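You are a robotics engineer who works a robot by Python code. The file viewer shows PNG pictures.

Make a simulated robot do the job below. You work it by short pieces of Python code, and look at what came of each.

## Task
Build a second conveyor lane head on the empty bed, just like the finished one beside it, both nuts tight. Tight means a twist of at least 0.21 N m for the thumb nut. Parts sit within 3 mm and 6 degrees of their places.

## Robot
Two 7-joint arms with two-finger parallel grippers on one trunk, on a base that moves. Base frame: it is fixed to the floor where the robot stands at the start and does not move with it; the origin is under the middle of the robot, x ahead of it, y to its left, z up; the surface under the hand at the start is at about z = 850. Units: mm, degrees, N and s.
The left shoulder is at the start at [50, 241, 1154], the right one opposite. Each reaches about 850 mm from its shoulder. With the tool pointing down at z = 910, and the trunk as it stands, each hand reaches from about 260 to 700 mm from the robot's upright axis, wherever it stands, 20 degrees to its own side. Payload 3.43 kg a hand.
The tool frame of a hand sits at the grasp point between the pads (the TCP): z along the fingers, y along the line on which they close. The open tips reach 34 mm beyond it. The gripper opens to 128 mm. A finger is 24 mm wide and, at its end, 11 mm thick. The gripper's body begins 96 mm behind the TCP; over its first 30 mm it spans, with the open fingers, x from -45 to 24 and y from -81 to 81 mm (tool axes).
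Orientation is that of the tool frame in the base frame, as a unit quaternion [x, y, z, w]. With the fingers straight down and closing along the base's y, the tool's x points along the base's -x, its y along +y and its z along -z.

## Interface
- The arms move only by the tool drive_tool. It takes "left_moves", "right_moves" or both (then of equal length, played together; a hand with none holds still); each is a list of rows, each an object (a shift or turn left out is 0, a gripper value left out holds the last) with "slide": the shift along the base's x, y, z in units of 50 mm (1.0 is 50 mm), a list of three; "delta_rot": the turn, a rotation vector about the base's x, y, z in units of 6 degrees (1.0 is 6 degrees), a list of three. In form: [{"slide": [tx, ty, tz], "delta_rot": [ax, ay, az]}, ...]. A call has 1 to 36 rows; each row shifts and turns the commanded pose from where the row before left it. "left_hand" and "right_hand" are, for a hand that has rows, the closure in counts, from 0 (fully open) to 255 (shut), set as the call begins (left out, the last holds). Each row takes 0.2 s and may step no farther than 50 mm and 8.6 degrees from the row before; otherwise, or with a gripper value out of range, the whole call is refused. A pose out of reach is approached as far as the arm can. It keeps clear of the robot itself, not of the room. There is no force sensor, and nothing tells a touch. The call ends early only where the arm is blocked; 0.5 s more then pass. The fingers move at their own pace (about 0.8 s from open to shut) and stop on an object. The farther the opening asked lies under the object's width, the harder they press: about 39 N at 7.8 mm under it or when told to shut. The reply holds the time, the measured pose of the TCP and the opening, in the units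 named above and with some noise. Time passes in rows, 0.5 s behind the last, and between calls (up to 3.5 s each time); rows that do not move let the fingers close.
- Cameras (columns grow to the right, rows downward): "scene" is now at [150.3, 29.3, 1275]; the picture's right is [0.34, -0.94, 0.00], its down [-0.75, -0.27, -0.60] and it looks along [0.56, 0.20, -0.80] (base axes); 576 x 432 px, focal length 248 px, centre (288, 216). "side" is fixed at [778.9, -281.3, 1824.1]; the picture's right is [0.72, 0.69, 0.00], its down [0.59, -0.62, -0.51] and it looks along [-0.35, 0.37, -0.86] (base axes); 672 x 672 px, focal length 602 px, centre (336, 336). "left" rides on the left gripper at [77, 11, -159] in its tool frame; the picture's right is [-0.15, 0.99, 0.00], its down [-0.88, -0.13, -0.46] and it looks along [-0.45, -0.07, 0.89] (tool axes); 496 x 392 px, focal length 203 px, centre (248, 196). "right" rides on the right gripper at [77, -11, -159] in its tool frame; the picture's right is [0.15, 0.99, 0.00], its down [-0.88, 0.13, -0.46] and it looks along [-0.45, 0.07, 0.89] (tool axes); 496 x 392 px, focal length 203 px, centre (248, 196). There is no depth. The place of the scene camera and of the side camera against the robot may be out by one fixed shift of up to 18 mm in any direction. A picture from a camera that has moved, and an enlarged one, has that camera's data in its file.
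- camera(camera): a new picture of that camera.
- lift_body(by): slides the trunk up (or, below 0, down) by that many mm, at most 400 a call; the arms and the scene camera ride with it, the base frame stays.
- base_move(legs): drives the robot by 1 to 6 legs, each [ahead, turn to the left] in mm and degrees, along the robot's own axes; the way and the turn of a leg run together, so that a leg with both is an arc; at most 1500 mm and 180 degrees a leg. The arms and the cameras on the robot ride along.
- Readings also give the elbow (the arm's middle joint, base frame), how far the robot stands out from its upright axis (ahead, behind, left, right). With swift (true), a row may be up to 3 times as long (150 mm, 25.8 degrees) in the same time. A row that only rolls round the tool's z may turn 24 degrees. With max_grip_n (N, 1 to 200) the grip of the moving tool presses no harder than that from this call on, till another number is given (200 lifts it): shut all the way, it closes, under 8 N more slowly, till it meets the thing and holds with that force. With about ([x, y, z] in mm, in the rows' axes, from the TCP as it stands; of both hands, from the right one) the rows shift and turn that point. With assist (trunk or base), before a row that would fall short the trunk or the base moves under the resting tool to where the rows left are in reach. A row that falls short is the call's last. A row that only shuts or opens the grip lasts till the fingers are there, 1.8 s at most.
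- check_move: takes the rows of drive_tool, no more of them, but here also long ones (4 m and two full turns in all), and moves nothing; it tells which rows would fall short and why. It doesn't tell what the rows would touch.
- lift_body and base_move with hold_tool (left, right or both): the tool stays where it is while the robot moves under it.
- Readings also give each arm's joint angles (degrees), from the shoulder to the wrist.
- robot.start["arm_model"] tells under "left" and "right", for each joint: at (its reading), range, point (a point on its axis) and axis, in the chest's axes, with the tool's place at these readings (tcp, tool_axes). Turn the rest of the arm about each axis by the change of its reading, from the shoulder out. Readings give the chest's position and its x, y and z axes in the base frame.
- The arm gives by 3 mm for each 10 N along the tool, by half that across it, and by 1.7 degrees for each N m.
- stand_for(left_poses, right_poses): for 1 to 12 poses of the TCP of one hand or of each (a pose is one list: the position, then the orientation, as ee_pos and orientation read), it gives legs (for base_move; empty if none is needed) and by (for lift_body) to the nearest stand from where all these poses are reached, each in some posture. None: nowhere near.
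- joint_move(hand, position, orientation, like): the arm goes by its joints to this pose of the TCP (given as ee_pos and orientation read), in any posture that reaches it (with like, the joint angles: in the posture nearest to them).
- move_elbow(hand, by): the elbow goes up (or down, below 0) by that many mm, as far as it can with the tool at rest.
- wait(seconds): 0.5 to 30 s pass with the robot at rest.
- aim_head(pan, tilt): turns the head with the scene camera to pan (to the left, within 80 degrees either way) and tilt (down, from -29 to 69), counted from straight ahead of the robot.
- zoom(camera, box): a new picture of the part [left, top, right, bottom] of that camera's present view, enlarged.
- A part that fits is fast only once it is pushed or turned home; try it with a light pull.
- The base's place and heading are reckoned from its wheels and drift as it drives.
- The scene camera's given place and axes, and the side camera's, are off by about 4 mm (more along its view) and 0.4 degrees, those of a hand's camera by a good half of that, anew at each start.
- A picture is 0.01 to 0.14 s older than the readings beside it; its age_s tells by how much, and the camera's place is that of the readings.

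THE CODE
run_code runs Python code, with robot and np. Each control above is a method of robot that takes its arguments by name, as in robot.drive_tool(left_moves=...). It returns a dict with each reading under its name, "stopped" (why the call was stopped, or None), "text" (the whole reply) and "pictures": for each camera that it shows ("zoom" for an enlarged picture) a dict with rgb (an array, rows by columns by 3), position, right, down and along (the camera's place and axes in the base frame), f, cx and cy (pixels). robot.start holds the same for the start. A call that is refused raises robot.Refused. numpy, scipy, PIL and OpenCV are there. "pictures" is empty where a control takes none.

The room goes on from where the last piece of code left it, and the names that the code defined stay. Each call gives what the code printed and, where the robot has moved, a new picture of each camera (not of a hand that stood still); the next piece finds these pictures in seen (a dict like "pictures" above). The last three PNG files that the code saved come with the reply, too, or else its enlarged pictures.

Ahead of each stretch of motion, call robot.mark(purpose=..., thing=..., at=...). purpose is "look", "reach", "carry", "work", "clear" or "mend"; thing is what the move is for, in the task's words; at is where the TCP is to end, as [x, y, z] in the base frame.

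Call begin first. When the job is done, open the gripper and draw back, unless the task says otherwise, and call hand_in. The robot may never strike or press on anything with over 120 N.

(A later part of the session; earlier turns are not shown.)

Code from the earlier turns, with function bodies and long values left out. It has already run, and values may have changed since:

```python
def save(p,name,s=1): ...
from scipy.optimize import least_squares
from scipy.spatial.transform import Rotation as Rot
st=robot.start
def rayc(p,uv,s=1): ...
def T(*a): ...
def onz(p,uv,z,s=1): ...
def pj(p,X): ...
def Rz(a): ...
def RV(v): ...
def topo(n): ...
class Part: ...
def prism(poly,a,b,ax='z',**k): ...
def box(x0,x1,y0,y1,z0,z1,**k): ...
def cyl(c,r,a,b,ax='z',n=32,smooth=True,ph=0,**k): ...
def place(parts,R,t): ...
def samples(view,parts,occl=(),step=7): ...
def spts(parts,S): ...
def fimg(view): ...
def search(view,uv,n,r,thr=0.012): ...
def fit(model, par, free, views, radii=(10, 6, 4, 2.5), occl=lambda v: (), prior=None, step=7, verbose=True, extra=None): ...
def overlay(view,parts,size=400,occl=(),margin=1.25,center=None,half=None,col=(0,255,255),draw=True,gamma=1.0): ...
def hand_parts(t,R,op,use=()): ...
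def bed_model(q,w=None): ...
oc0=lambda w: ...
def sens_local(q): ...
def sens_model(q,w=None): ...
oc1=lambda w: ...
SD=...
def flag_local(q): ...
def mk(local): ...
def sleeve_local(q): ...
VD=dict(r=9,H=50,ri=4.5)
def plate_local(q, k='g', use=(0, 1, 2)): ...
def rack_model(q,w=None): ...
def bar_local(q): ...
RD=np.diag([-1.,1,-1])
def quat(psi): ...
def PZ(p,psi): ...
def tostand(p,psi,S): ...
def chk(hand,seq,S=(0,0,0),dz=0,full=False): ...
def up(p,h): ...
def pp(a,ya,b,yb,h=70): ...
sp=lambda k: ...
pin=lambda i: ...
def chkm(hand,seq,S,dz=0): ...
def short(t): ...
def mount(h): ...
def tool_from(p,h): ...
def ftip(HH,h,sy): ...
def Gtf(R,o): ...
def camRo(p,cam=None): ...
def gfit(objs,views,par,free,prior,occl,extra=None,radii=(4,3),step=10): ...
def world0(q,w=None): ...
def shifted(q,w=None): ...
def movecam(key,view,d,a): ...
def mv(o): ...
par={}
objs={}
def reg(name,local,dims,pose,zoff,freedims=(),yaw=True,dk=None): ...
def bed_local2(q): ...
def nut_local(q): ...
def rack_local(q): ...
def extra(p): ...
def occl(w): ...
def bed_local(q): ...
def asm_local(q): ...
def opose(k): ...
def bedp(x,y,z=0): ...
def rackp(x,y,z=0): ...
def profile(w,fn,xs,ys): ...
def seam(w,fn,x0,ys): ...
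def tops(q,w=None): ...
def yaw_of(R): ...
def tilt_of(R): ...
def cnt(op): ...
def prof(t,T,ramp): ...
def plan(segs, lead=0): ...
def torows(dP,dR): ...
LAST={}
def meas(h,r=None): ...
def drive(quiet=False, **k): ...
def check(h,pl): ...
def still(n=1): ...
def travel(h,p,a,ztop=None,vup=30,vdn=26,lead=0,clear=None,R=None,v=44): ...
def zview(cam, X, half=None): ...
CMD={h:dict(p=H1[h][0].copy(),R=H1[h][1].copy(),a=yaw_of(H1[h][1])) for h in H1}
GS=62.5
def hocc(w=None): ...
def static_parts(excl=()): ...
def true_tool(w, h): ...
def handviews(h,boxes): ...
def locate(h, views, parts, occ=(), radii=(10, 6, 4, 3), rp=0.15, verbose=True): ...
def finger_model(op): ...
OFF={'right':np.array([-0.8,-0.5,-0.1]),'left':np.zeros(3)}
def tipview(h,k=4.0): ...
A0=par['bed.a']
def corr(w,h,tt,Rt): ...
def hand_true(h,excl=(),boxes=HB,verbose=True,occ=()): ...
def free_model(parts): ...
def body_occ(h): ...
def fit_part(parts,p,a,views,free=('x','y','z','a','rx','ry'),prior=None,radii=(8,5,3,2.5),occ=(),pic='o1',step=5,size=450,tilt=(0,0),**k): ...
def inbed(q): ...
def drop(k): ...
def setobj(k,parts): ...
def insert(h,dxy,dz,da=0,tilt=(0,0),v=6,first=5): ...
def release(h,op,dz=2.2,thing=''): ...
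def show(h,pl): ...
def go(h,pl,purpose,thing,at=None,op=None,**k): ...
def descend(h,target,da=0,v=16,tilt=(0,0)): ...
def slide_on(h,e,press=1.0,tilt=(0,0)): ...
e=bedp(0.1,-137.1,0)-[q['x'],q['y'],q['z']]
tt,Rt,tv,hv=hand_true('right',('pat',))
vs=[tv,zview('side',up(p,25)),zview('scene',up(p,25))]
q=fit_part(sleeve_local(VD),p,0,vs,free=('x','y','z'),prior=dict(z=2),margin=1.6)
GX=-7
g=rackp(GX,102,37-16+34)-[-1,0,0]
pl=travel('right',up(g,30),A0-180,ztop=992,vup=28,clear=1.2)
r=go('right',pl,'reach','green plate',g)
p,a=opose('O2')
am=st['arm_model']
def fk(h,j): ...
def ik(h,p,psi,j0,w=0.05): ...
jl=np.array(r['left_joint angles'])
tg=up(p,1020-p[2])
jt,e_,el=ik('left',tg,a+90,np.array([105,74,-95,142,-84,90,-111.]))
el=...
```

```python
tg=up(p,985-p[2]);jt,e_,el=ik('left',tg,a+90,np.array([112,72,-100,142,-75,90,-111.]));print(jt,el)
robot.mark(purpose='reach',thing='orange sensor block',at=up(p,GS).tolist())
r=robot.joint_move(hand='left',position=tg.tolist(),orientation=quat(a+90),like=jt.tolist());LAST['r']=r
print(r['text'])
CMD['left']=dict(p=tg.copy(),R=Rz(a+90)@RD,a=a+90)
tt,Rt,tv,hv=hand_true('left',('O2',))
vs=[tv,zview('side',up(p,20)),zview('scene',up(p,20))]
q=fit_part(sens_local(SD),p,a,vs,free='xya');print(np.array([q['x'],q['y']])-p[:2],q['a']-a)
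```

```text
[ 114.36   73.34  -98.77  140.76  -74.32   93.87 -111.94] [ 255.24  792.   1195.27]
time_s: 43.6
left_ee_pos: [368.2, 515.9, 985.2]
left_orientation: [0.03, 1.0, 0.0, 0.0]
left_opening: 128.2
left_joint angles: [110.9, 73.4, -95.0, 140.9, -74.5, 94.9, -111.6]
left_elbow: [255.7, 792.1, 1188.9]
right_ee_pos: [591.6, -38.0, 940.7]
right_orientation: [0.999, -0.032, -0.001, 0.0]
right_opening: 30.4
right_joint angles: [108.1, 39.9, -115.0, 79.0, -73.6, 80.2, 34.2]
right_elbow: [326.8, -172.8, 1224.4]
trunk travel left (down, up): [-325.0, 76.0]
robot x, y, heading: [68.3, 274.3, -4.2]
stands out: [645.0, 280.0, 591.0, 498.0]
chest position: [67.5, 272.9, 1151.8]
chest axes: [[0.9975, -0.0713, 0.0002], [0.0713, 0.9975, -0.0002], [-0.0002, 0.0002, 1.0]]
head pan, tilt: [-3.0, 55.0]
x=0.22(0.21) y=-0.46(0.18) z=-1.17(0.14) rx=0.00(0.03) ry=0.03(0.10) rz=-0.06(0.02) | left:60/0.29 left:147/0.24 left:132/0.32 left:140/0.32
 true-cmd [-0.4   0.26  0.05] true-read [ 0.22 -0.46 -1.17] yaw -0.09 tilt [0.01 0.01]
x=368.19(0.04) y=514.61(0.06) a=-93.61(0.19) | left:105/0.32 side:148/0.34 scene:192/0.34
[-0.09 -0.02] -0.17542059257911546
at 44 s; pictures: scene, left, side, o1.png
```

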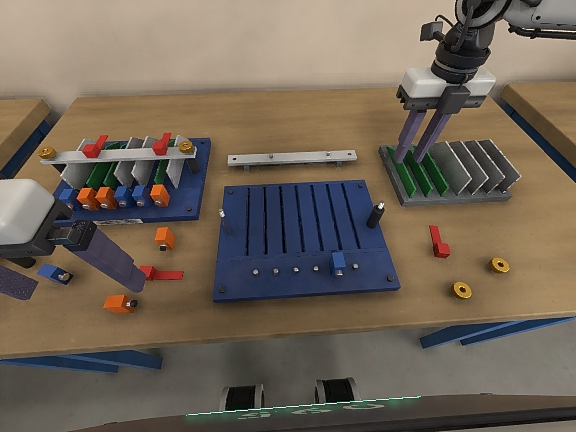

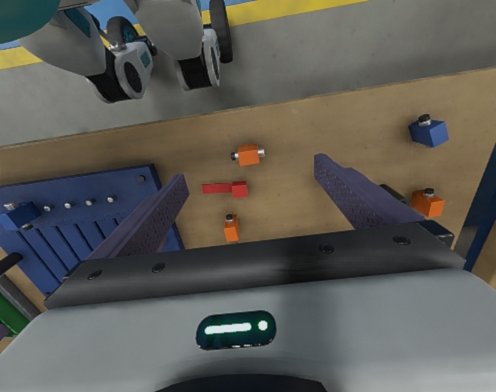

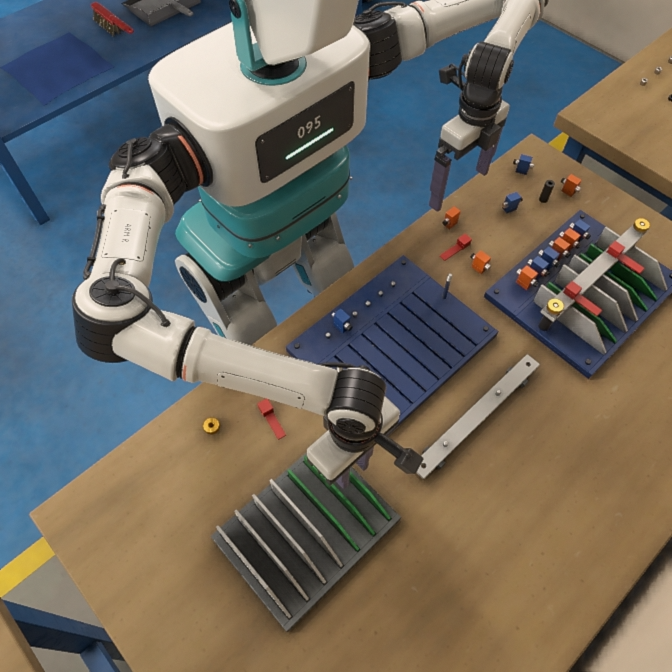

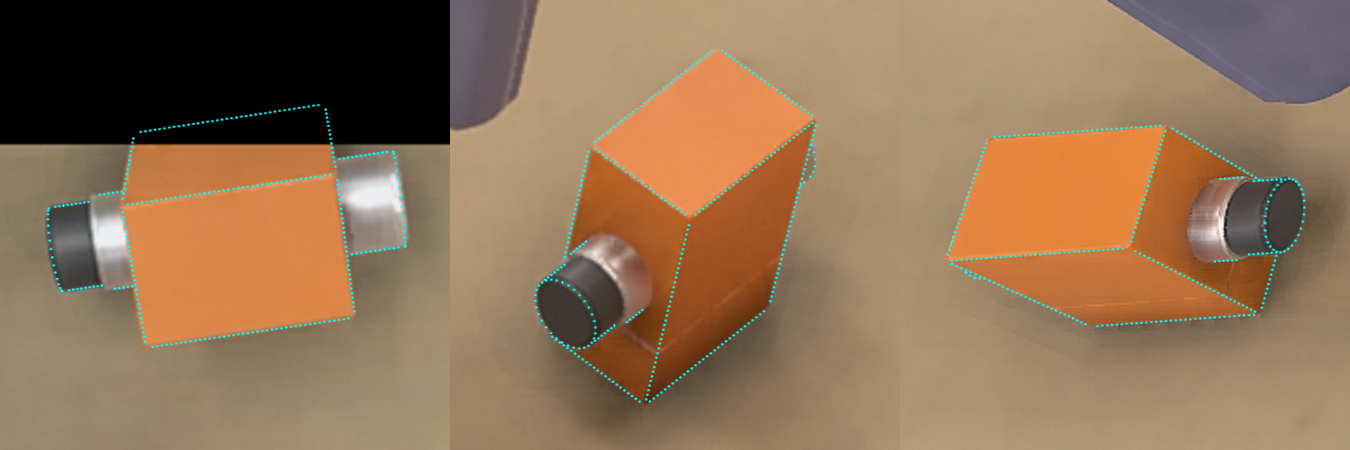

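```python
def in_tool(h,parts,p,a,free='xya',radii=(10,6,3),prior=None,pic=None):
    tv=tipview(h);t,R=tool_from(tv,h);tt,Rt=CMD[h].get('true',(t,R))
    oc=hand_parts(t,R,LAST['r'][h+'_opening']);m=free_model(parts)
    q=fit(m,dict(x=p[0],y=p[1],z=p[2],a=a,rx=0,ry=0),list(free),[tv],radii=radii,occl=lambda w:oc,step=5,prior=prior)
    v=R.T@(np.array([q['x'],q['y'],q['z']])-t);da=q['a']-yaw_of(R)
    S=samples(tv,m(q),oc,5);off,ok,g=search(tv,pj(tv,spts(m(q),S)),S[:,4:6],3);good=np.mean(ok&(np.abs(off)<1.5))
    print(' in tool',v,'rel yaw %.2f'%((da+180)%360-180),'good %.2f'%good)
    if pic: save(overlay(tv,m(q),500,oc,margin=1.8,gamma=0.7),pic+'.png')
    return v,da,good
def part_under(h,parts,a,depth,**k):
    t,R=meas(h);return in_tool(h,parts,t+R@[0,0,depth],a,**k)
def sensor_to_pin(h,key,i,at,ztop=984,rel=None):
    p,a=opose(key)
    v,da,good=part_under(h,sens_local(SD),a,GS,pic='o2')
    assert good>0.6 and abs(v[0])<2.5 and abs(v[1])<3,'not centred'
    tgt=bedp(-86.1,(i-3.5)*34,GS+17)-OFF[h]-Rz(at)@RD@[v[0],0,0]
    pl=travel(h,tgt,at,ztop=ztop,vup=28,vdn=16,clear=2.4)
    txt=check(h,pl);assert txt.startswith('every'),txt
    drive(**{h:still(1),h+'_op':0});drop(key)
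    go(h,pl,'carry',('orange' if key[0]=='O' else 'blue')+' sensor block',tgt-[0,0,17])
    return sensor_meas(h,[v[0],0,GS])
def sensor_meas(h,v=(0,0,GS),zp=0.5):
    tt,Rt,tv,hv=hand_true(h,(),verbose=False)
    p=tt+Rt@v
    vs=[tv,zview('side',up(p,10)),zview('scene',up(p,10))]
    q=fit_part(sens_local(SD),p,A0,vs,prior=dict(z=zp,a=2),occ=[x for k in objs if k.startswith('pin') for x in objs[k][0](par)],size=380)
    print(' in bed',inbed(q),'yaw %.2f'%(q['a']-A0),'in tool',Rt.T@(np.array([q['x'],q['y'],q['z']])-tt));return q
par['O2.x'],par['O2.y'],par['O2.a']=q['x'],q['y'],q['a']
OFF['left']=np.array([-0.3,0.2,0])
r=go('left',descend('left',[q['x'],q['y'],p[2]+GS],da=q['a']+90-yaw_of(Rt),v=17),'reach','orange sensor block',op=44)
q=sensor_to_pin('left','O2',1,A0+90)
```

```text
left t=45.5 n=7 cmd [368.59 514.35 912.24] -3.52 | meas-cmd [ 1.17 -0.19 -0.29] yaw 0.16 tilt [-0.    0.03] op 44.1 | j [100, 74, -102, 143, -90, 87, -111] chest [67.6, 272.8, 1151.7]
x=368.90(0.06) y=513.76(0.07) a=-93.38(0.29) | left:144/0.21
 in tool [ 0.79 -0.43 62.5 ] rel yaw -90.02 good 0.99
left t=46.4 n=1 cmd [368.59 514.35 912.24] -3.52 | meas-cmd [ 1.26 -0.21 -0.44] yaw 0.16 tilt [-0.01  0.  ] op 25.0 | j [100, 74, -102, 143, -90, 86, -111] chest [67.6, 272.8, 1151.7]
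left t=50.5 n=19 cmd [379.78 130.23 947.29] 86.17 | meas-cmd [-0.93 -0.54  0.25] yaw 0.08 tilt [-0.23 -0.15] op 25.0 | j [110, -9, -101, 92, -70, 75, 7] chest [67.7, 272.7, 1151.3]
 true-cmd [-1.94 -0.81  0.06] true-read [-1.01 -0.27 -0.18] yaw -0.17 tilt [-0.4 -0.2]
x=378.11(0.14) y=127.93(0.09) z=885.24(0.13) a=-4.20(0.31) rx=-0.57(0.17) ry=0.09(0.29) | left:103/0.47 side:107/0.50 scene:75/0.33
 in bed [-87.3  -86.8   17.45] yaw -0.37 in tool [ 1.06 -0.13 62.13]
at 51 s; pictures: scene, left, side, o2.png, o1.png
```

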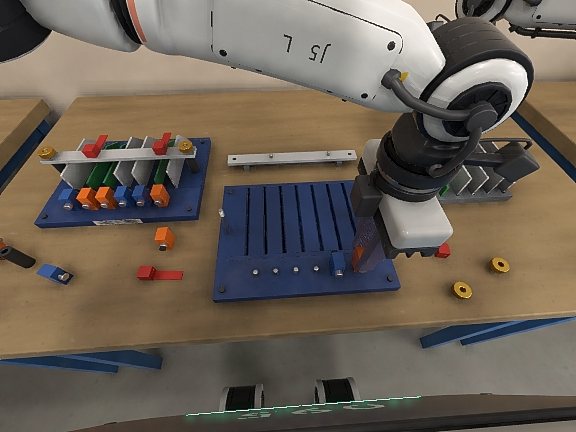

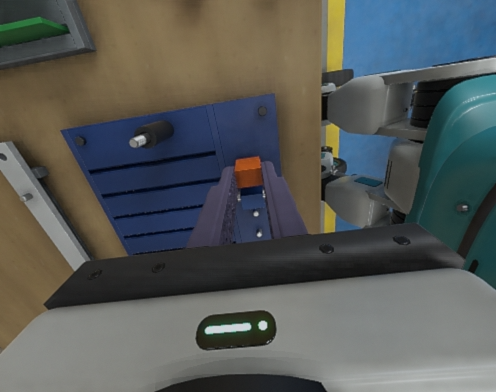

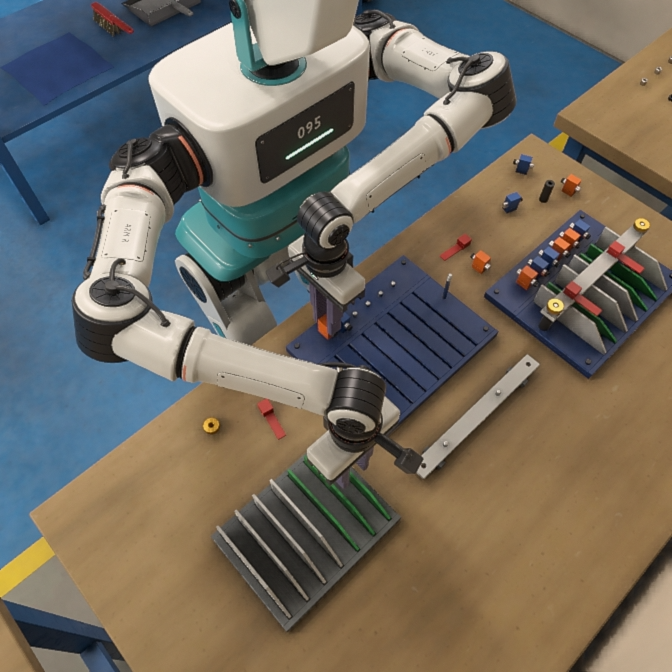

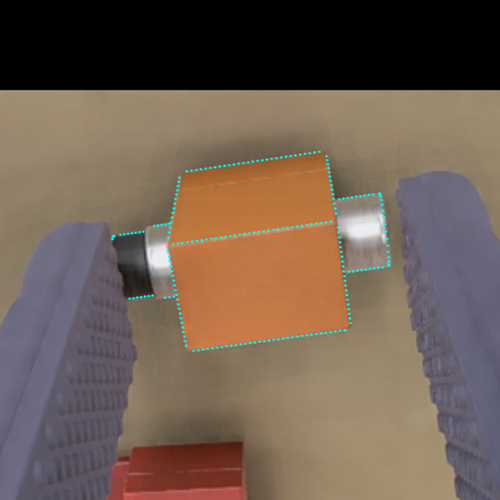

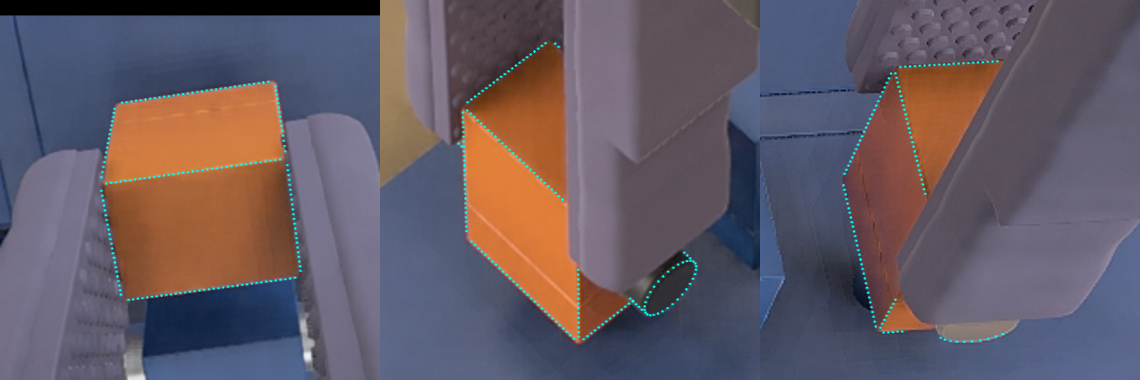

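```python
def seat_sensor(h,q,i,name):
    e=bedp(-86.1,(i-3.5)*34,0)-[q['x'],q['y'],q['z']]
    assert np.abs(e[:2]).max()<3.5
    v=CMD[h]['m'][1].T@(np.array([q['x'],q['y'],q['z']])-CMD[h]['m'][0])
    go(h,insert(h,e[:2],-e[2]+2.5,A0-q['a']),'carry',name)
    q=sensor_meas(h,v,zp=2);b=inbed(q)
    assert abs(b[2])<0.8 and abs(b[0]+86.1)<1 and abs(b[1]-(i-3.5)*34)<1,'not seated'
    setobj('pin%d'%i,place(sens_local(SD),Rz(A0),bedp(-86.1,(i-3.5)*34,0)))
    release(h,42,thing=name)
def hover_sensor(h,key,ag,ztop=975,hz=28):
    p,a=opose(key);g=up(p,GS)-OFF[h]
    pl=travel(h,up(g,hz),ag,ztop=ztop,clear=2.2);show(h,pl)
    go(h,pl,'reach',('orange' if key[0]=='O' else 'blue')+' sensor block',g)
    tt,Rt,tv,hv=hand_true(h,(key,),verbose=False)
    vs=[tv,zview('side',up(p,20))]
    q=fit_part(sens_local(SD),p,a,vs,free='xya',pic='o2',size=380);print(' moved',np.array([q['x'],q['y']])-p[:2],q['a']-a)
    par[key+'.x'],par[key+'.y'],par[key+'.a']=q['x'],q['y'],q['a']
def down_sensor(h,key):
    p,a=opose(key);da=(a+90-yaw_of(CMD[h]['m'][1])+90)%180-90
    go(h,descend(h,up(p,GS),da=da),'reach',('orange' if key[0]=='O' else 'blue')+' sensor block')
seat_sensor('left',q,1,'orange sensor block')
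hover_sensor('left','B2',par['B2.a']+90)
```

```text
left t=51.9 n=6 cmd [381.1  131.94 927.35] 86.54 | meas-cmd [-0.46 -1.01  3.1 ] yaw 0.01 tilt [-0.14 -0.11] op 25.0 | j [108, -9, -103, 93, -72, 74, 8] chest [67.1, 272.8, 1151.5]
 true-cmd [-1.83 -1.16  2.61] true-read [-1.37 -0.15 -0.49] yaw -0.08 tilt [-0.25 -0.19]
x=379.46(0.14) y=129.48(0.09) z=867.96(0.15) a=-3.92(0.33) rx=-0.40(0.18) ry=-0.02(0.29) | left:104/0.24 side:103/0.54 scene:71/0.44
 in bed [-86.06 -85.15   0.17] yaw -0.10 in tool [ 1.03 -0.05 62.  ]
left t=52.5 n=1 cmd [381.1  131.94 929.55] 86.54 | meas-cmd [-0.54  0.32  0.3 ] yaw 0.01 tilt [-0.2  -0.04] op 42.0 | j [108, -9, -103, 93, -72, 74, 8] chest [67.8, 272.3, 1152.2]
[[381, 132, 938, 87], [382, 140, 965, 88], [385, 170, 975, 92], [390, 213, 975, 98], [394, 256, 975, 104], [399, 299, 975, 111], [404, 342, 975, 117], [408, 385, 975, 123], [413, 428, 975, 129], [417, 470, 975, 135], [422, 513, 975, 141], [427, 556, 975, 148], [431, 599, 975, 154], [434, 629, 971, 158], [435, 635, 949, 159], [435, 635, 940, 159]]
left t=56.2 n=16 cmd [435.17 635.42 940.29] 158.93 | meas-cmd [-0.95 -0.08  1.28] yaw 0.03 tilt [-0.25 -0.05] op 42.0 | j [122, 87, -118, 123, -87, 92, 19] chest [68.4, 270.8, 1155.2]
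 true-cmd [-0.47  0.44  0.49] true-read [ 0.48  0.52 -0.79] yaw -0.13 tilt [-0.17 -0.01]
x=434.87(0.06) y=635.53(0.07) a=69.01(0.29) | left:142/0.39 side:140/0.29
 moved [-0.   -0.09] 0.07911657583015597
at 56 s; pictures: scene, left, side, o1.png, o2.png
```

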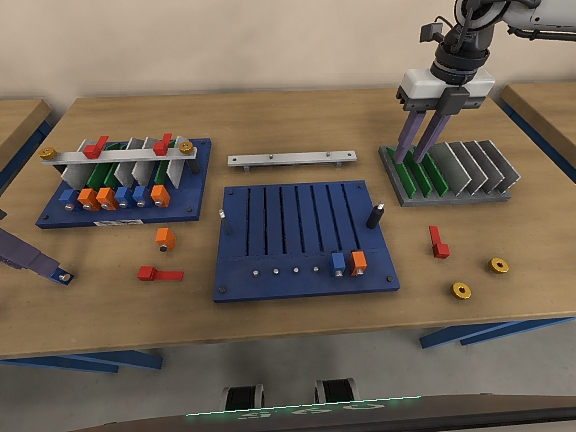

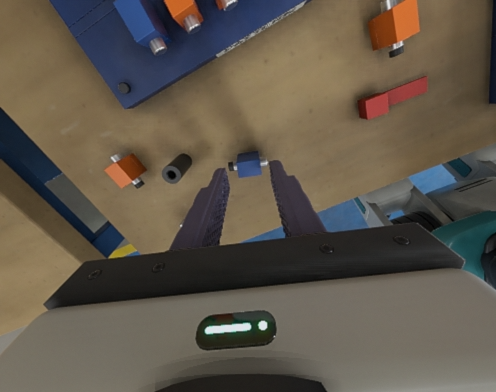

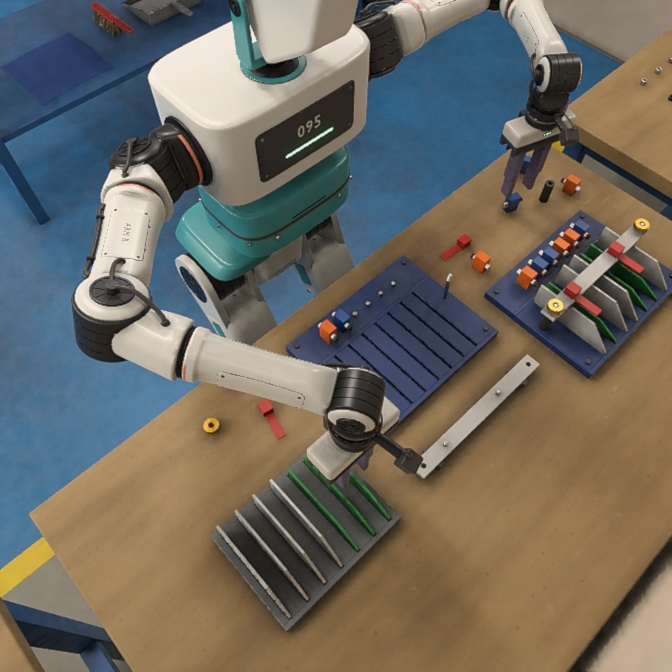

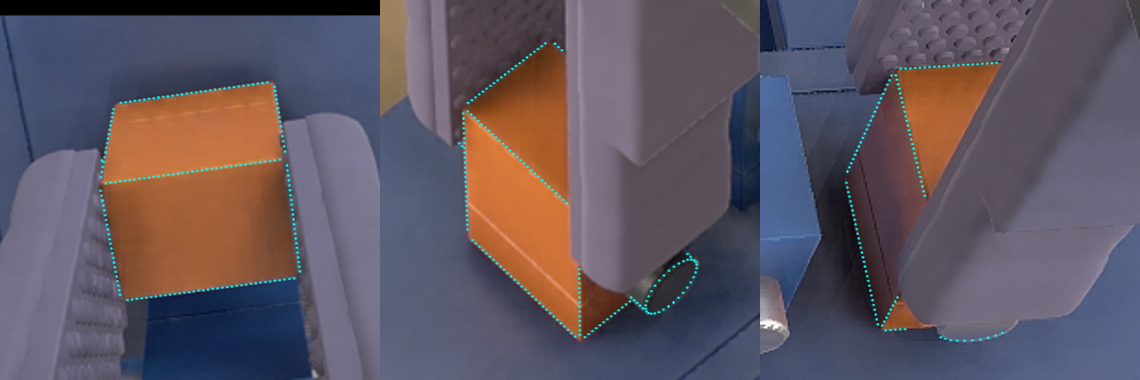

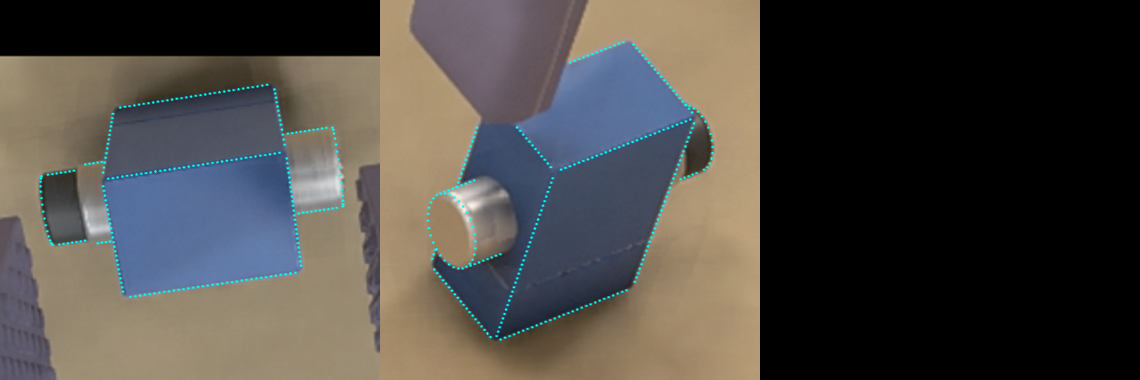

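```python
down_sensor('left','B2')
OFF['left']=np.array([-1.4,-0.7,0])
q=sensor_to_pin('left','B2',3,A0+90,ztop=968)
seat_sensor('left',q,3,'blue sensor block')
OFF['left']=np.array([-0.5,0.2,0.2])
hover_sensor('left','O1',par['O1.a']-90,ztop=988)
```

```text
left t=57.2 n=4 cmd [435.34 635.09 911.8 ] 159.14 | meas-cmd [-0.37 -1.38  0.15] yaw 0.30 tilt [-0.24 -0.07] op 42.0 | j [118, 87, -120, 124, -90, 87, 20] chest [68.4, 270.8, 1155.2]
x=435.30(0.07) y=634.97(0.08) a=68.88(0.36) | left:139/0.41
 in tool [-0.31 -1.52 62.49] rel yaw -90.55 good 0.90
left t=58.2 n=1 cmd [435.34 635.09 911.8 ] 159.14 | meas-cmd [-0.39 -1.26  0.32] yaw 0.30 tilt [-0.23 -0.1 ] op 24.8 | j [118, 87, -120, 124, -90, 87, 20] chest [68.4, 270.8, 1155.2]
left t=61.6 n=15 cmd [385.34 197.88 947.29] 86.17 | meas-cmd [-1.49 -0.77  0.77] yaw 0.19 tilt [-0.2 -0.1] op 24.8 | j [109, 3, -101, 106, -74, 75, 9] chest [67.3, 272.3, 1154.8]
 true-cmd [-2.84 -0.29 -0.5 ] true-read [-1.35  0.47 -1.28] yaw 0.12 tilt [-0.24 -0.17]
x=382.70(0.16) y=197.36(0.09) z=884.67(0.17) a=-4.25(0.35) rx=-0.40(0.18) ry=0.00(0.32) | left:103/0.49 side:105/0.33 scene:47/0.15
 in bed [-87.35 -17.21  16.88] yaw -0.43 in tool [-0.03 -0.01 62.12]
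left t=63.1 n=6 cmd [386.6  198.01 927.91] 86.60 | meas-cmd [-1.67 -0.24  2.69] yaw -0.26 tilt [-0.18 -0.11] op 24.8 | j [107, 3, -103, 106, -76, 74, 10] chest [66.8, 272.2, 1154.9]
 true-cmd [-2.74 -0.36  1.81] true-read [-1.07 -0.12 -0.88] yaw -0.29 tilt [-0.23 -0.09]
x=383.96(0.17) y=197.52(0.10) z=867.54(0.21) a=-3.80(0.39) rx=0.09(0.19) ry=0.09(0.33) | left:103/0.38 side:99/0.41 scene:40/0.27
 in bed [-86.1  -16.97  -0.25] yaw 0.03 in tool [-0.11  0.   62.18]
left t=63.9 n=1 cmd [386.6  198.01 930.11] 86.60 | meas-cmd [ 0.1   0.73 -0.15] yaw 0.21 tilt [-0.06 -0.14] op 41.7 | j [107, 3, -103, 106, -76, 74, 10] chest [67.2, 272.3, 1154.8]
[[387, 198, 935, 87], [387, 198, 959, 87], [390, 207, 982, 87], [400, 236, 988, 87], [415, 275, 988, 87], [429, 315, 988, 87], [443, 354, 988, 87], [458, 394, 988, 87], [472, 433, 988, 87], [481, 457, 985, 87], [482, 462, 966, 87], [482, 462, 945, 87], [482, 462, 940, 87]]
left t=66.9 n=13 cmd [482.3  461.89 940.09] 86.94 | meas-cmd [ 0.49 -0.22  0.57] yaw 0.12 tilt [-0.07 -0.19] op 41.7 | j [108, 52, -108, 117, -81, 82, -26] chest [69.0, 273.6, 1154.0]
 true-cmd [0.44 0.07 0.47] true-read [-0.05  0.29 -0.09] yaw 0.06 tilt [-0.08 -0.12]
x=481.86(0.06) y=462.00(0.06) a=177.05(0.27) | left:137/0.19 side:165/0.29
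 moved [ 0.06 -0.08] 0.10394798309724251
at 67 s; pictures: scene, left, side, o1.png, o2.png
```

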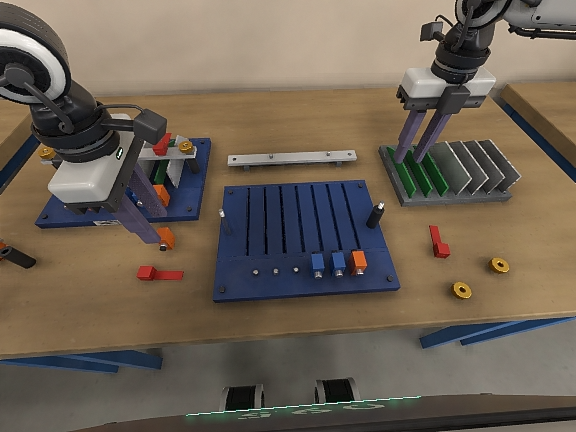

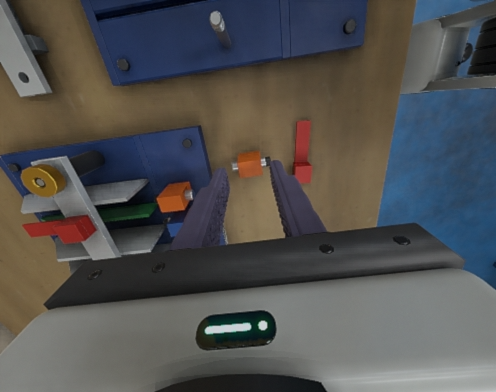

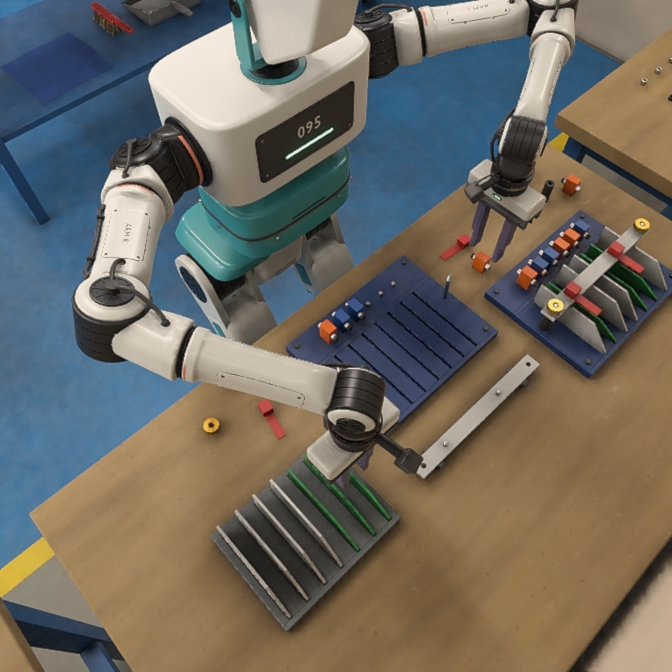

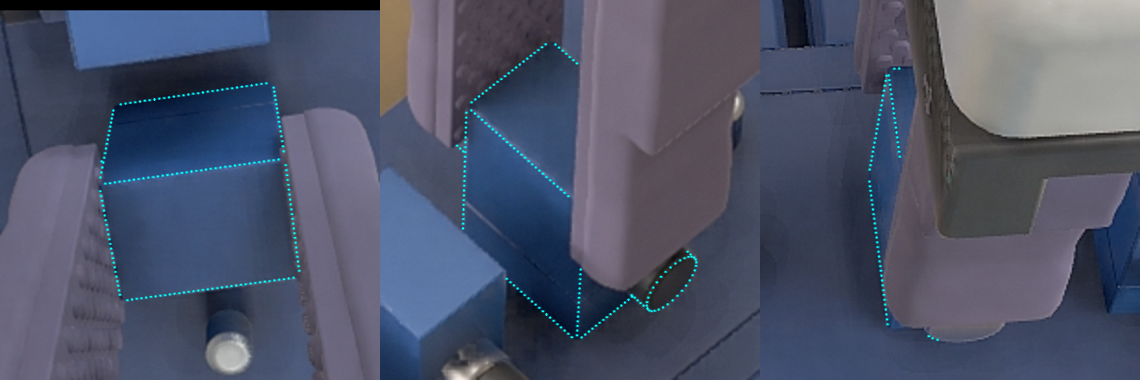

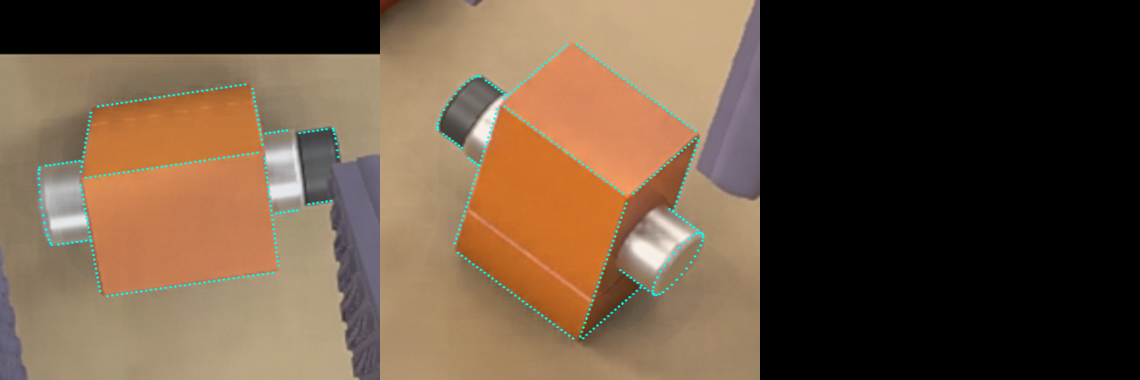

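```python
down_sensor('left','O1')
OFF['left']=np.array([-1.0,-0.3,0])
for at in(A0+270,A0-90): print(at,check('left',travel('left',bedp(-86.1,17,GS+17),at,ztop=1010,vup=28,vdn=16,clear=2.4))[:200])
q=sensor_to_pin('left','O1',4,A0+270,ztop=1010)
seat_sensor('left',q,4,'orange sensor block')
```

```text
left t=67.9 n=4 cmd [481.42 461.94 911.82] 86.98 | meas-cmd [-1.26  0.48  1.11] yaw 0.12 tilt [-0.02 -0.19] op 41.7 | j [105, 52, -109, 118, -85, 80, -25] chest [69.0, 273.6, 1154.0]
266.17422253865533 every row is in reach
-93.82577746134464 every row is in reach
x=481.62(0.08) y=462.91(0.07) a=177.36(0.33) | left:141/0.22
 in tool [-0.58 -1.23 62.5 ] rel yaw 90.26 good 0.95
left t=69.1 n=1 cmd [481.42 461.94 911.82] 86.98 | meas-cmd [-1.2   0.64  0.98] yaw 0.11 tilt [-0.04 -0.17] op 24.6 | j [105, 52, -109, 118, -85, 80, -25] chest [69.0, 273.6, 1154.0]
left t=76.0 n=33 cmd [387.27 232.29 947.29] 266.17 | meas-cmd [ 0.04 -0.49  1.09] yaw 0.23 tilt [0.17 0.02] op 24.6 | j [138, -4, -126, 112, -44, 47, 170] chest [69.0, 273.5, 1153.5]
 true-cmd [-1.06 -0.97 -0.29] true-read [-1.11 -0.47 -1.38] yaw 0.12 tilt [ 0.17 -0.03]
x=385.96(0.15) y=231.19(0.12) z=884.81(0.16) a=-4.38(0.38) rx=0.30(0.24) ry=-0.41(0.31) | left:87/0.65 side:96/0.42
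 in bed [-86.35  16.76  17.02] yaw -0.55 in tool [-0.33 -0.25 62.19]
left t=77.4 n=6 cmd [387.54 232.51 927.77] 266.72 | meas-cmd [-0.68 -1.02  1.67] yaw 0.17 tilt [ 0.04 -0.02] op 24.6 | j [137, -5, -128, 112, -45, 44, 171] chest [68.6, 273.8, 1153.7]
 true-cmd [-1.04 -0.65  2.3 ] true-read [-0.36  0.37  0.63] yaw 0.03 tilt [ 0.   -0.13]
x=386.33(0.15) y=231.53(0.12) z=867.74(0.16) a=-3.68(0.39) rx=0.40(0.23) ry=-0.47(0.30) | left:86/0.33 side:89/0.33
 in bed [-86.01  17.12  -0.05] yaw 0.14 in tool [-0.36 -0.29 62.34]
left t=78.0 n=1 cmd [387.54 232.51 929.97] 266.72 | meas-cmd [ 0.7  -0.91 -1.9 ] yaw 0.05 tilt [-0.   -0.11] op 41.7 | j [137, -5, -128, 112, -45, 44, 171] chest [68.4, 271.8, 1152.8]
at 78 s; pictures: scene, left, side, o2.png, o1.png
```

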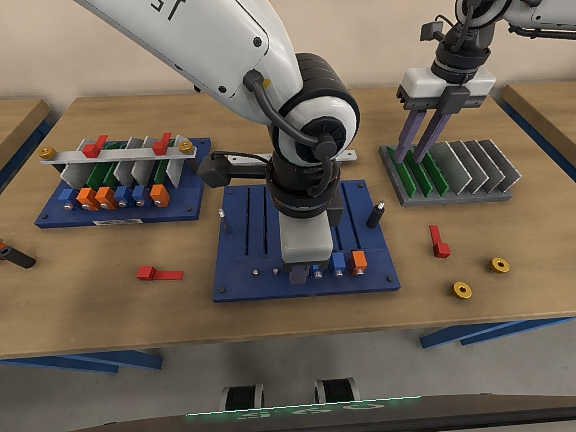

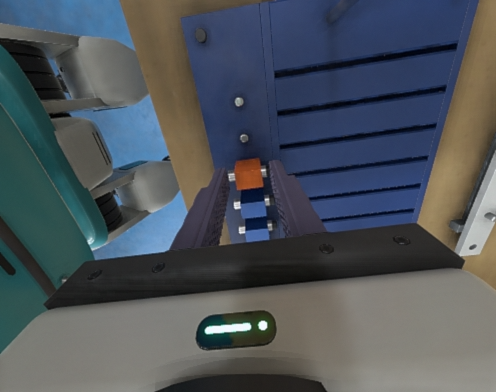

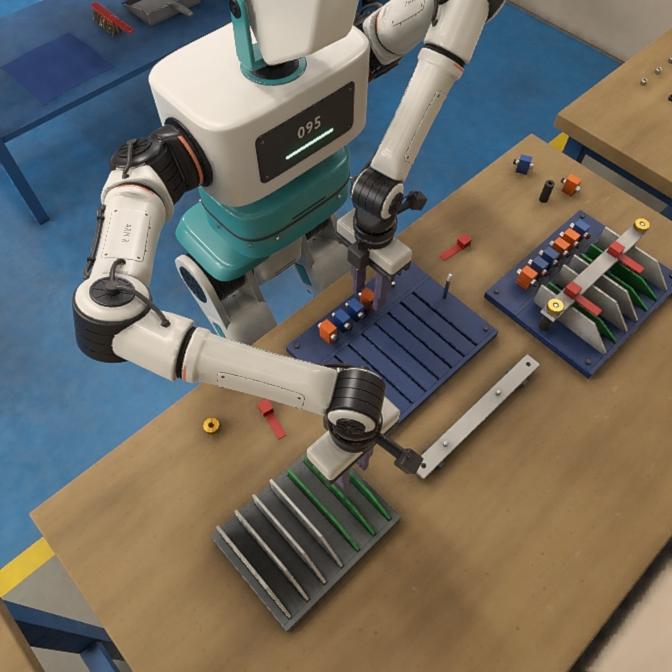

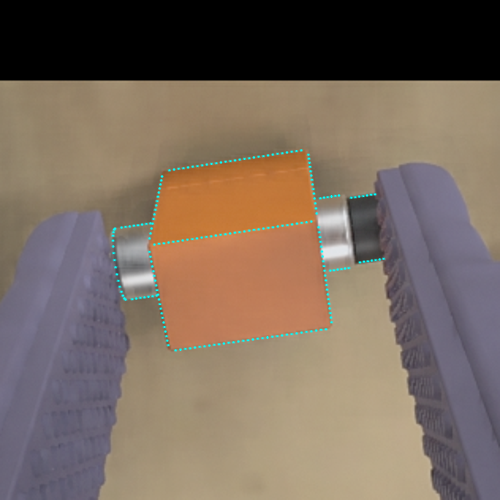

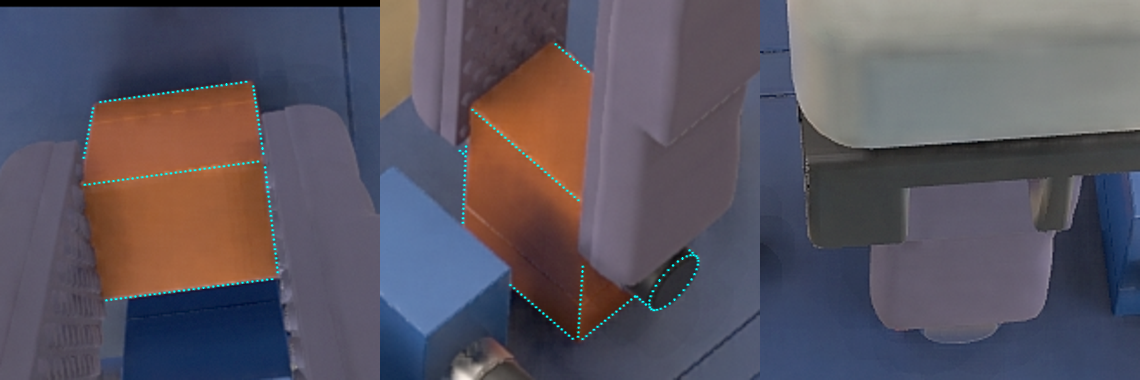

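```python
OFF['left']=np.array([-0.3,0.2,0.2])
hover_sensor('left','O3',par['O3.a']+90,ztop=975)
down_sensor('left','O3')
OFF['left']=np.array([-1.8,-0.5,0])
q=sensor_to_pin('left','O3',5,A0+90,ztop=984)
seat_sensor('left',q,5,'orange sensor block')
```

```text
[[388, 233, 938, 267], [389, 240, 965, 267], [396, 270, 975, 267], [404, 312, 975, 267], [413, 354, 975, 267], [422, 396, 975, 268], [431, 438, 975, 268], [440, 480, 975, 268], [449, 521, 975, 268], [458, 563, 975, 269], [467, 605, 975, 269], [475, 647, 975, 269], [484, 689, 975, 269], [493, 730, 975, 270], [499, 759, 971, 270], [500, 765, 949, 270], [500, 765, 940, 270]]
left t=81.7 n=17 cmd [500.35 764.89 940.09] 269.80 | meas-cmd [-1.73  1.01 -0.63] yaw 0.05 tilt [-0.1   0.12] op 41.7 | j [124, 84, -123, 94, -87, 91, 102] chest [68.3, 271.9, 1152.3]
 true-cmd [-0.39  0.5  -1.07] true-read [ 1.34 -0.51 -0.44] yaw -0.03 tilt [-0.11  0.2 ]
x=500.15(0.06) y=765.07(0.06) a=179.77(0.29) | left:140/0.30 side:167/0.39
 moved [ 0.1  -0.02] -0.031611345341218566
left t=82.9 n=4 cmd [500.54 764.57 913.36] 269.80 | meas-cmd [ 0.57 -1.01 -0.51] yaw 0.13 tilt [-0.04 -0.02] op 41.7 | j [121, 84, -124, 94, -87, 86, 103] chest [68.3, 271.9, 1152.3]
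x=499.66(0.08) y=765.35(0.07) a=179.95(0.35) | left:137/0.27
 in tool [ 1.83 -1.48 62.5 ] rel yaw -89.98 good 0.95
left t=83.8 n=1 cmd [500.54 764.57 913.36] 269.80 | meas-cmd [ 0.68 -1.03 -0.5 ] yaw 0.12 tilt [-0.04 -0.03] op 24.7 | j [121, 84, -124, 94, -87, 86, 103] chest [68.3, 271.9, 1152.3]
left t=90.2 n=30 cmd [390.42 267.66 947.29] 86.17 | meas-cmd [ 0.89 -1.22 -0.15] yaw 0.09 tilt [0.07 0.18] op 24.7 | j [108, 17, -101, 117, -77, 77, 7] chest [69.0, 273.2, 1153.1]
 true-cmd [-0.83 -1.11 -0.3 ] true-read [-1.73  0.11 -0.15] yaw 0.08 tilt [0.05 0.17]
x=389.57(0.17) y=264.83(0.14) z=884.20(0.24) a=-4.07(0.37) rx=-0.28(0.21) ry=0.12(0.32) | left:103/0.37 side:121/0.37
 in bed [-85.    50.56  16.41] yaw -0.24 in tool [ 1.77 -0.28 62.79]
left t=91.7 n=6 cmd [389.36 268.17 928.38] 86.42 | meas-cmd [ 0.75 -1.98  3.35] yaw -0.09 tilt [0.12 0.12] op 24.7 | j [106, 16, -103, 117, -79, 76, 8] chest [68.7, 273.3, 1153.2]
 true-cmd [-0.75 -1.35  2.35] true-read [-1.5   0.63 -0.99] yaw -0.20 tilt [0.13 0.09]
x=388.64(0.18) y=265.18(0.16) z=867.91(0.31) a=-3.98(0.45) rx=-0.22(0.24) ry=0.10(0.33) | left:98/0.44 side:106/0.45
 in bed [-85.95  50.86   0.12] yaw -0.15 in tool [ 1.76 -0.25 62.82]
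left t=92.4 n=1 cmd [389.36 268.17 930.58] 86.42 | meas-cmd [ 0.24 -0.47 -0.16] yaw -0.02 tilt [0.12 0.13] op 42.0 | j [106, 16, -103, 117, -79, 76, 8] chest [69.1, 273.1, 1152.9]
at 92 s; pictures: scene, left, side, o2.png, o1.png
```

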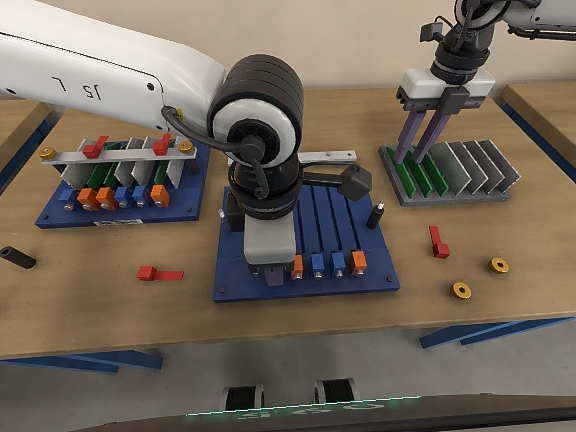

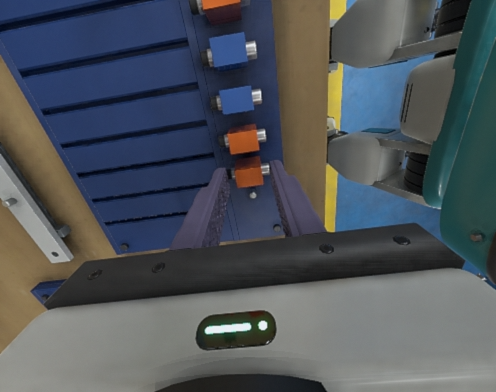

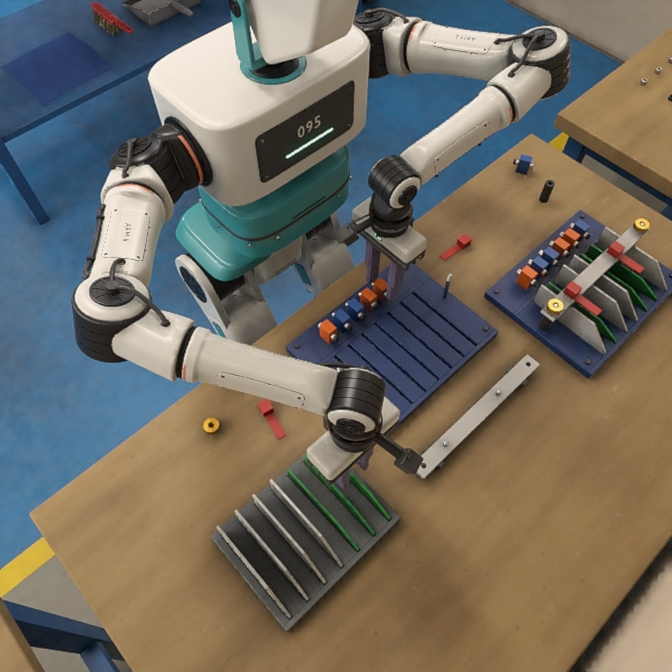

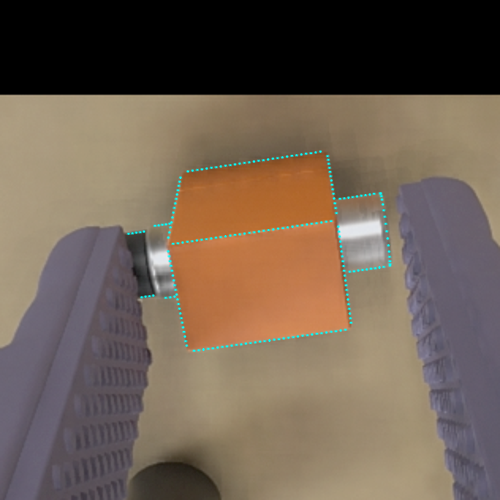

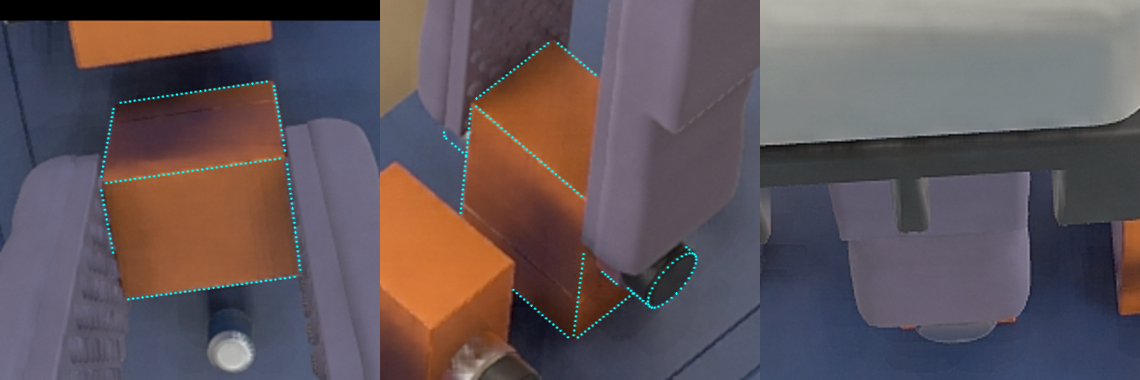

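```python
OFF['left']=np.array([-0.2,0,0])
hover_sensor('left','B3',par['B3.a']+270,ztop=972)
down_sensor('left','B3')
OFF['left']=np.array([-1.0,-0.8,0])
q=sensor_to_pin('left','B3',6,A0+270,ztop=968)
seat_sensor('left',q,6,'blue sensor block')
```

```text
[[389, 269, 940, 86], [389, 281, 966, 87], [389, 317, 972, 89], [389, 360, 972, 91], [389, 403, 972, 94], [389, 446, 972, 96], [389, 488, 972, 98], [389, 531, 972, 101], [389, 574, 972, 103], [389, 617, 972, 105], [389, 660, 972, 107], [389, 703, 972, 110], [389, 737, 970, 112], [389, 748, 950, 112], [389, 748, 940, 112]]
left t=95.8 n=15 cmd [389.32 748.24 940.29] 112.23 | meas-cmd [-1.56  0.97 -0.96] yaw 0.14 tilt [-0.33 -0.1 ] op 42.0 | j [117, 106, -108, 118, -92, 101, -51] chest [68.8, 272.3, 1154.8]
 true-cmd [-0.78  0.52 -1.91] true-read [ 0.79 -0.45 -0.96] yaw -0.09 tilt [-0.3  -0.04]
x=389.16(0.06) y=748.35(0.07) a=-158.08(0.31) | left:143/0.38 side:150/0.17
 moved [0.04 0.11] -0.31082517855560354
left t=96.9 n=4 cmd [389.93 747.83 914.2 ] 112.01 | meas-cmd [-0.73 -1.9  -1.63] yaw -0.14 tilt [-0.17 -0.02] op 42.0 | j [114, 106, -110, 118, -94, 96, -51] chest [68.8, 272.3, 1154.8]
x=388.79(0.08) y=746.95(0.08) a=-157.99(0.37) | left:138/0.38
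 in tool [-1.29 -0.05 62.5 ] rel yaw 90.14 good 0.95
left t=98.1 n=1 cmd [389.93 747.83 914.2 ] 112.01 | meas-cmd [-0.6  -1.92 -1.45] yaw -0.14 tilt [-0.18 -0.04] op 24.8 | j [114, 106, -110, 118, -94, 96, -51] chest [68.9, 272.3, 1154.8]
left t=103.4 n=24 cmd [391.86 301.34 947.29] 266.17 | meas-cmd [0.94 0.33 0.17] yaw -0.11 tilt [-0.16  0.15] op 24.8 | j [135, 12, -127, 122, -56, 51, 173] chest [67.5, 272.2, 1155.0]
 true-cmd [-0.84 -1.22 -0.5 ] true-read [-1.78 -1.54 -0.67] yaw -0.10 tilt [-0.16  0.13]
x=390.67(0.14) y=298.61(0.11) z=883.84(0.15) a=-4.08(0.37) rx=-0.25(0.23) ry=-0.35(0.30) | left:87/0.32 side:109/0.64
 in bed [-86.16  84.34  16.05] yaw -0.25 in tool [-1.35 -0.11 62.95]
left t=104.9 n=6 cmd [391.96 302.   928.74] 266.43 | meas-cmd [-1.12 -0.11  3.74] yaw 0.13 tilt [0.18 0.08] op 24.8 | j [136, 8, -131, 122, -56, 46, 173] chest [67.8, 273.0, 1155.8]
 true-cmd [-0.82 -1.36  2.42] true-read [ 0.3  -1.24 -1.32] yaw 0.08 tilt [ 0.11 -0.02]
x=390.88(0.16) y=299.32(0.14) z=867.75(0.16) a=-3.14(0.42) rx=0.14(0.24) ry=-0.51(0.30) | left:88/0.33 side:96/0.43
 in bed [-86.    85.07  -0.04] yaw 0.69 in tool [-1.45 -0.19 63.41]
left t=105.6 n=1 cmd [391.96 302.   930.94] 266.43 | meas-cmd [-1.07 -0.09  1.44] yaw 0.14 tilt [0.19 0.1 ] op 41.8 | j [136, 8, -131, 122, -56, 46, 173] chest [68.2, 272.8, 1155.5]
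at 106 s; pictures: scene, left, side, o2.png, o1.png
```

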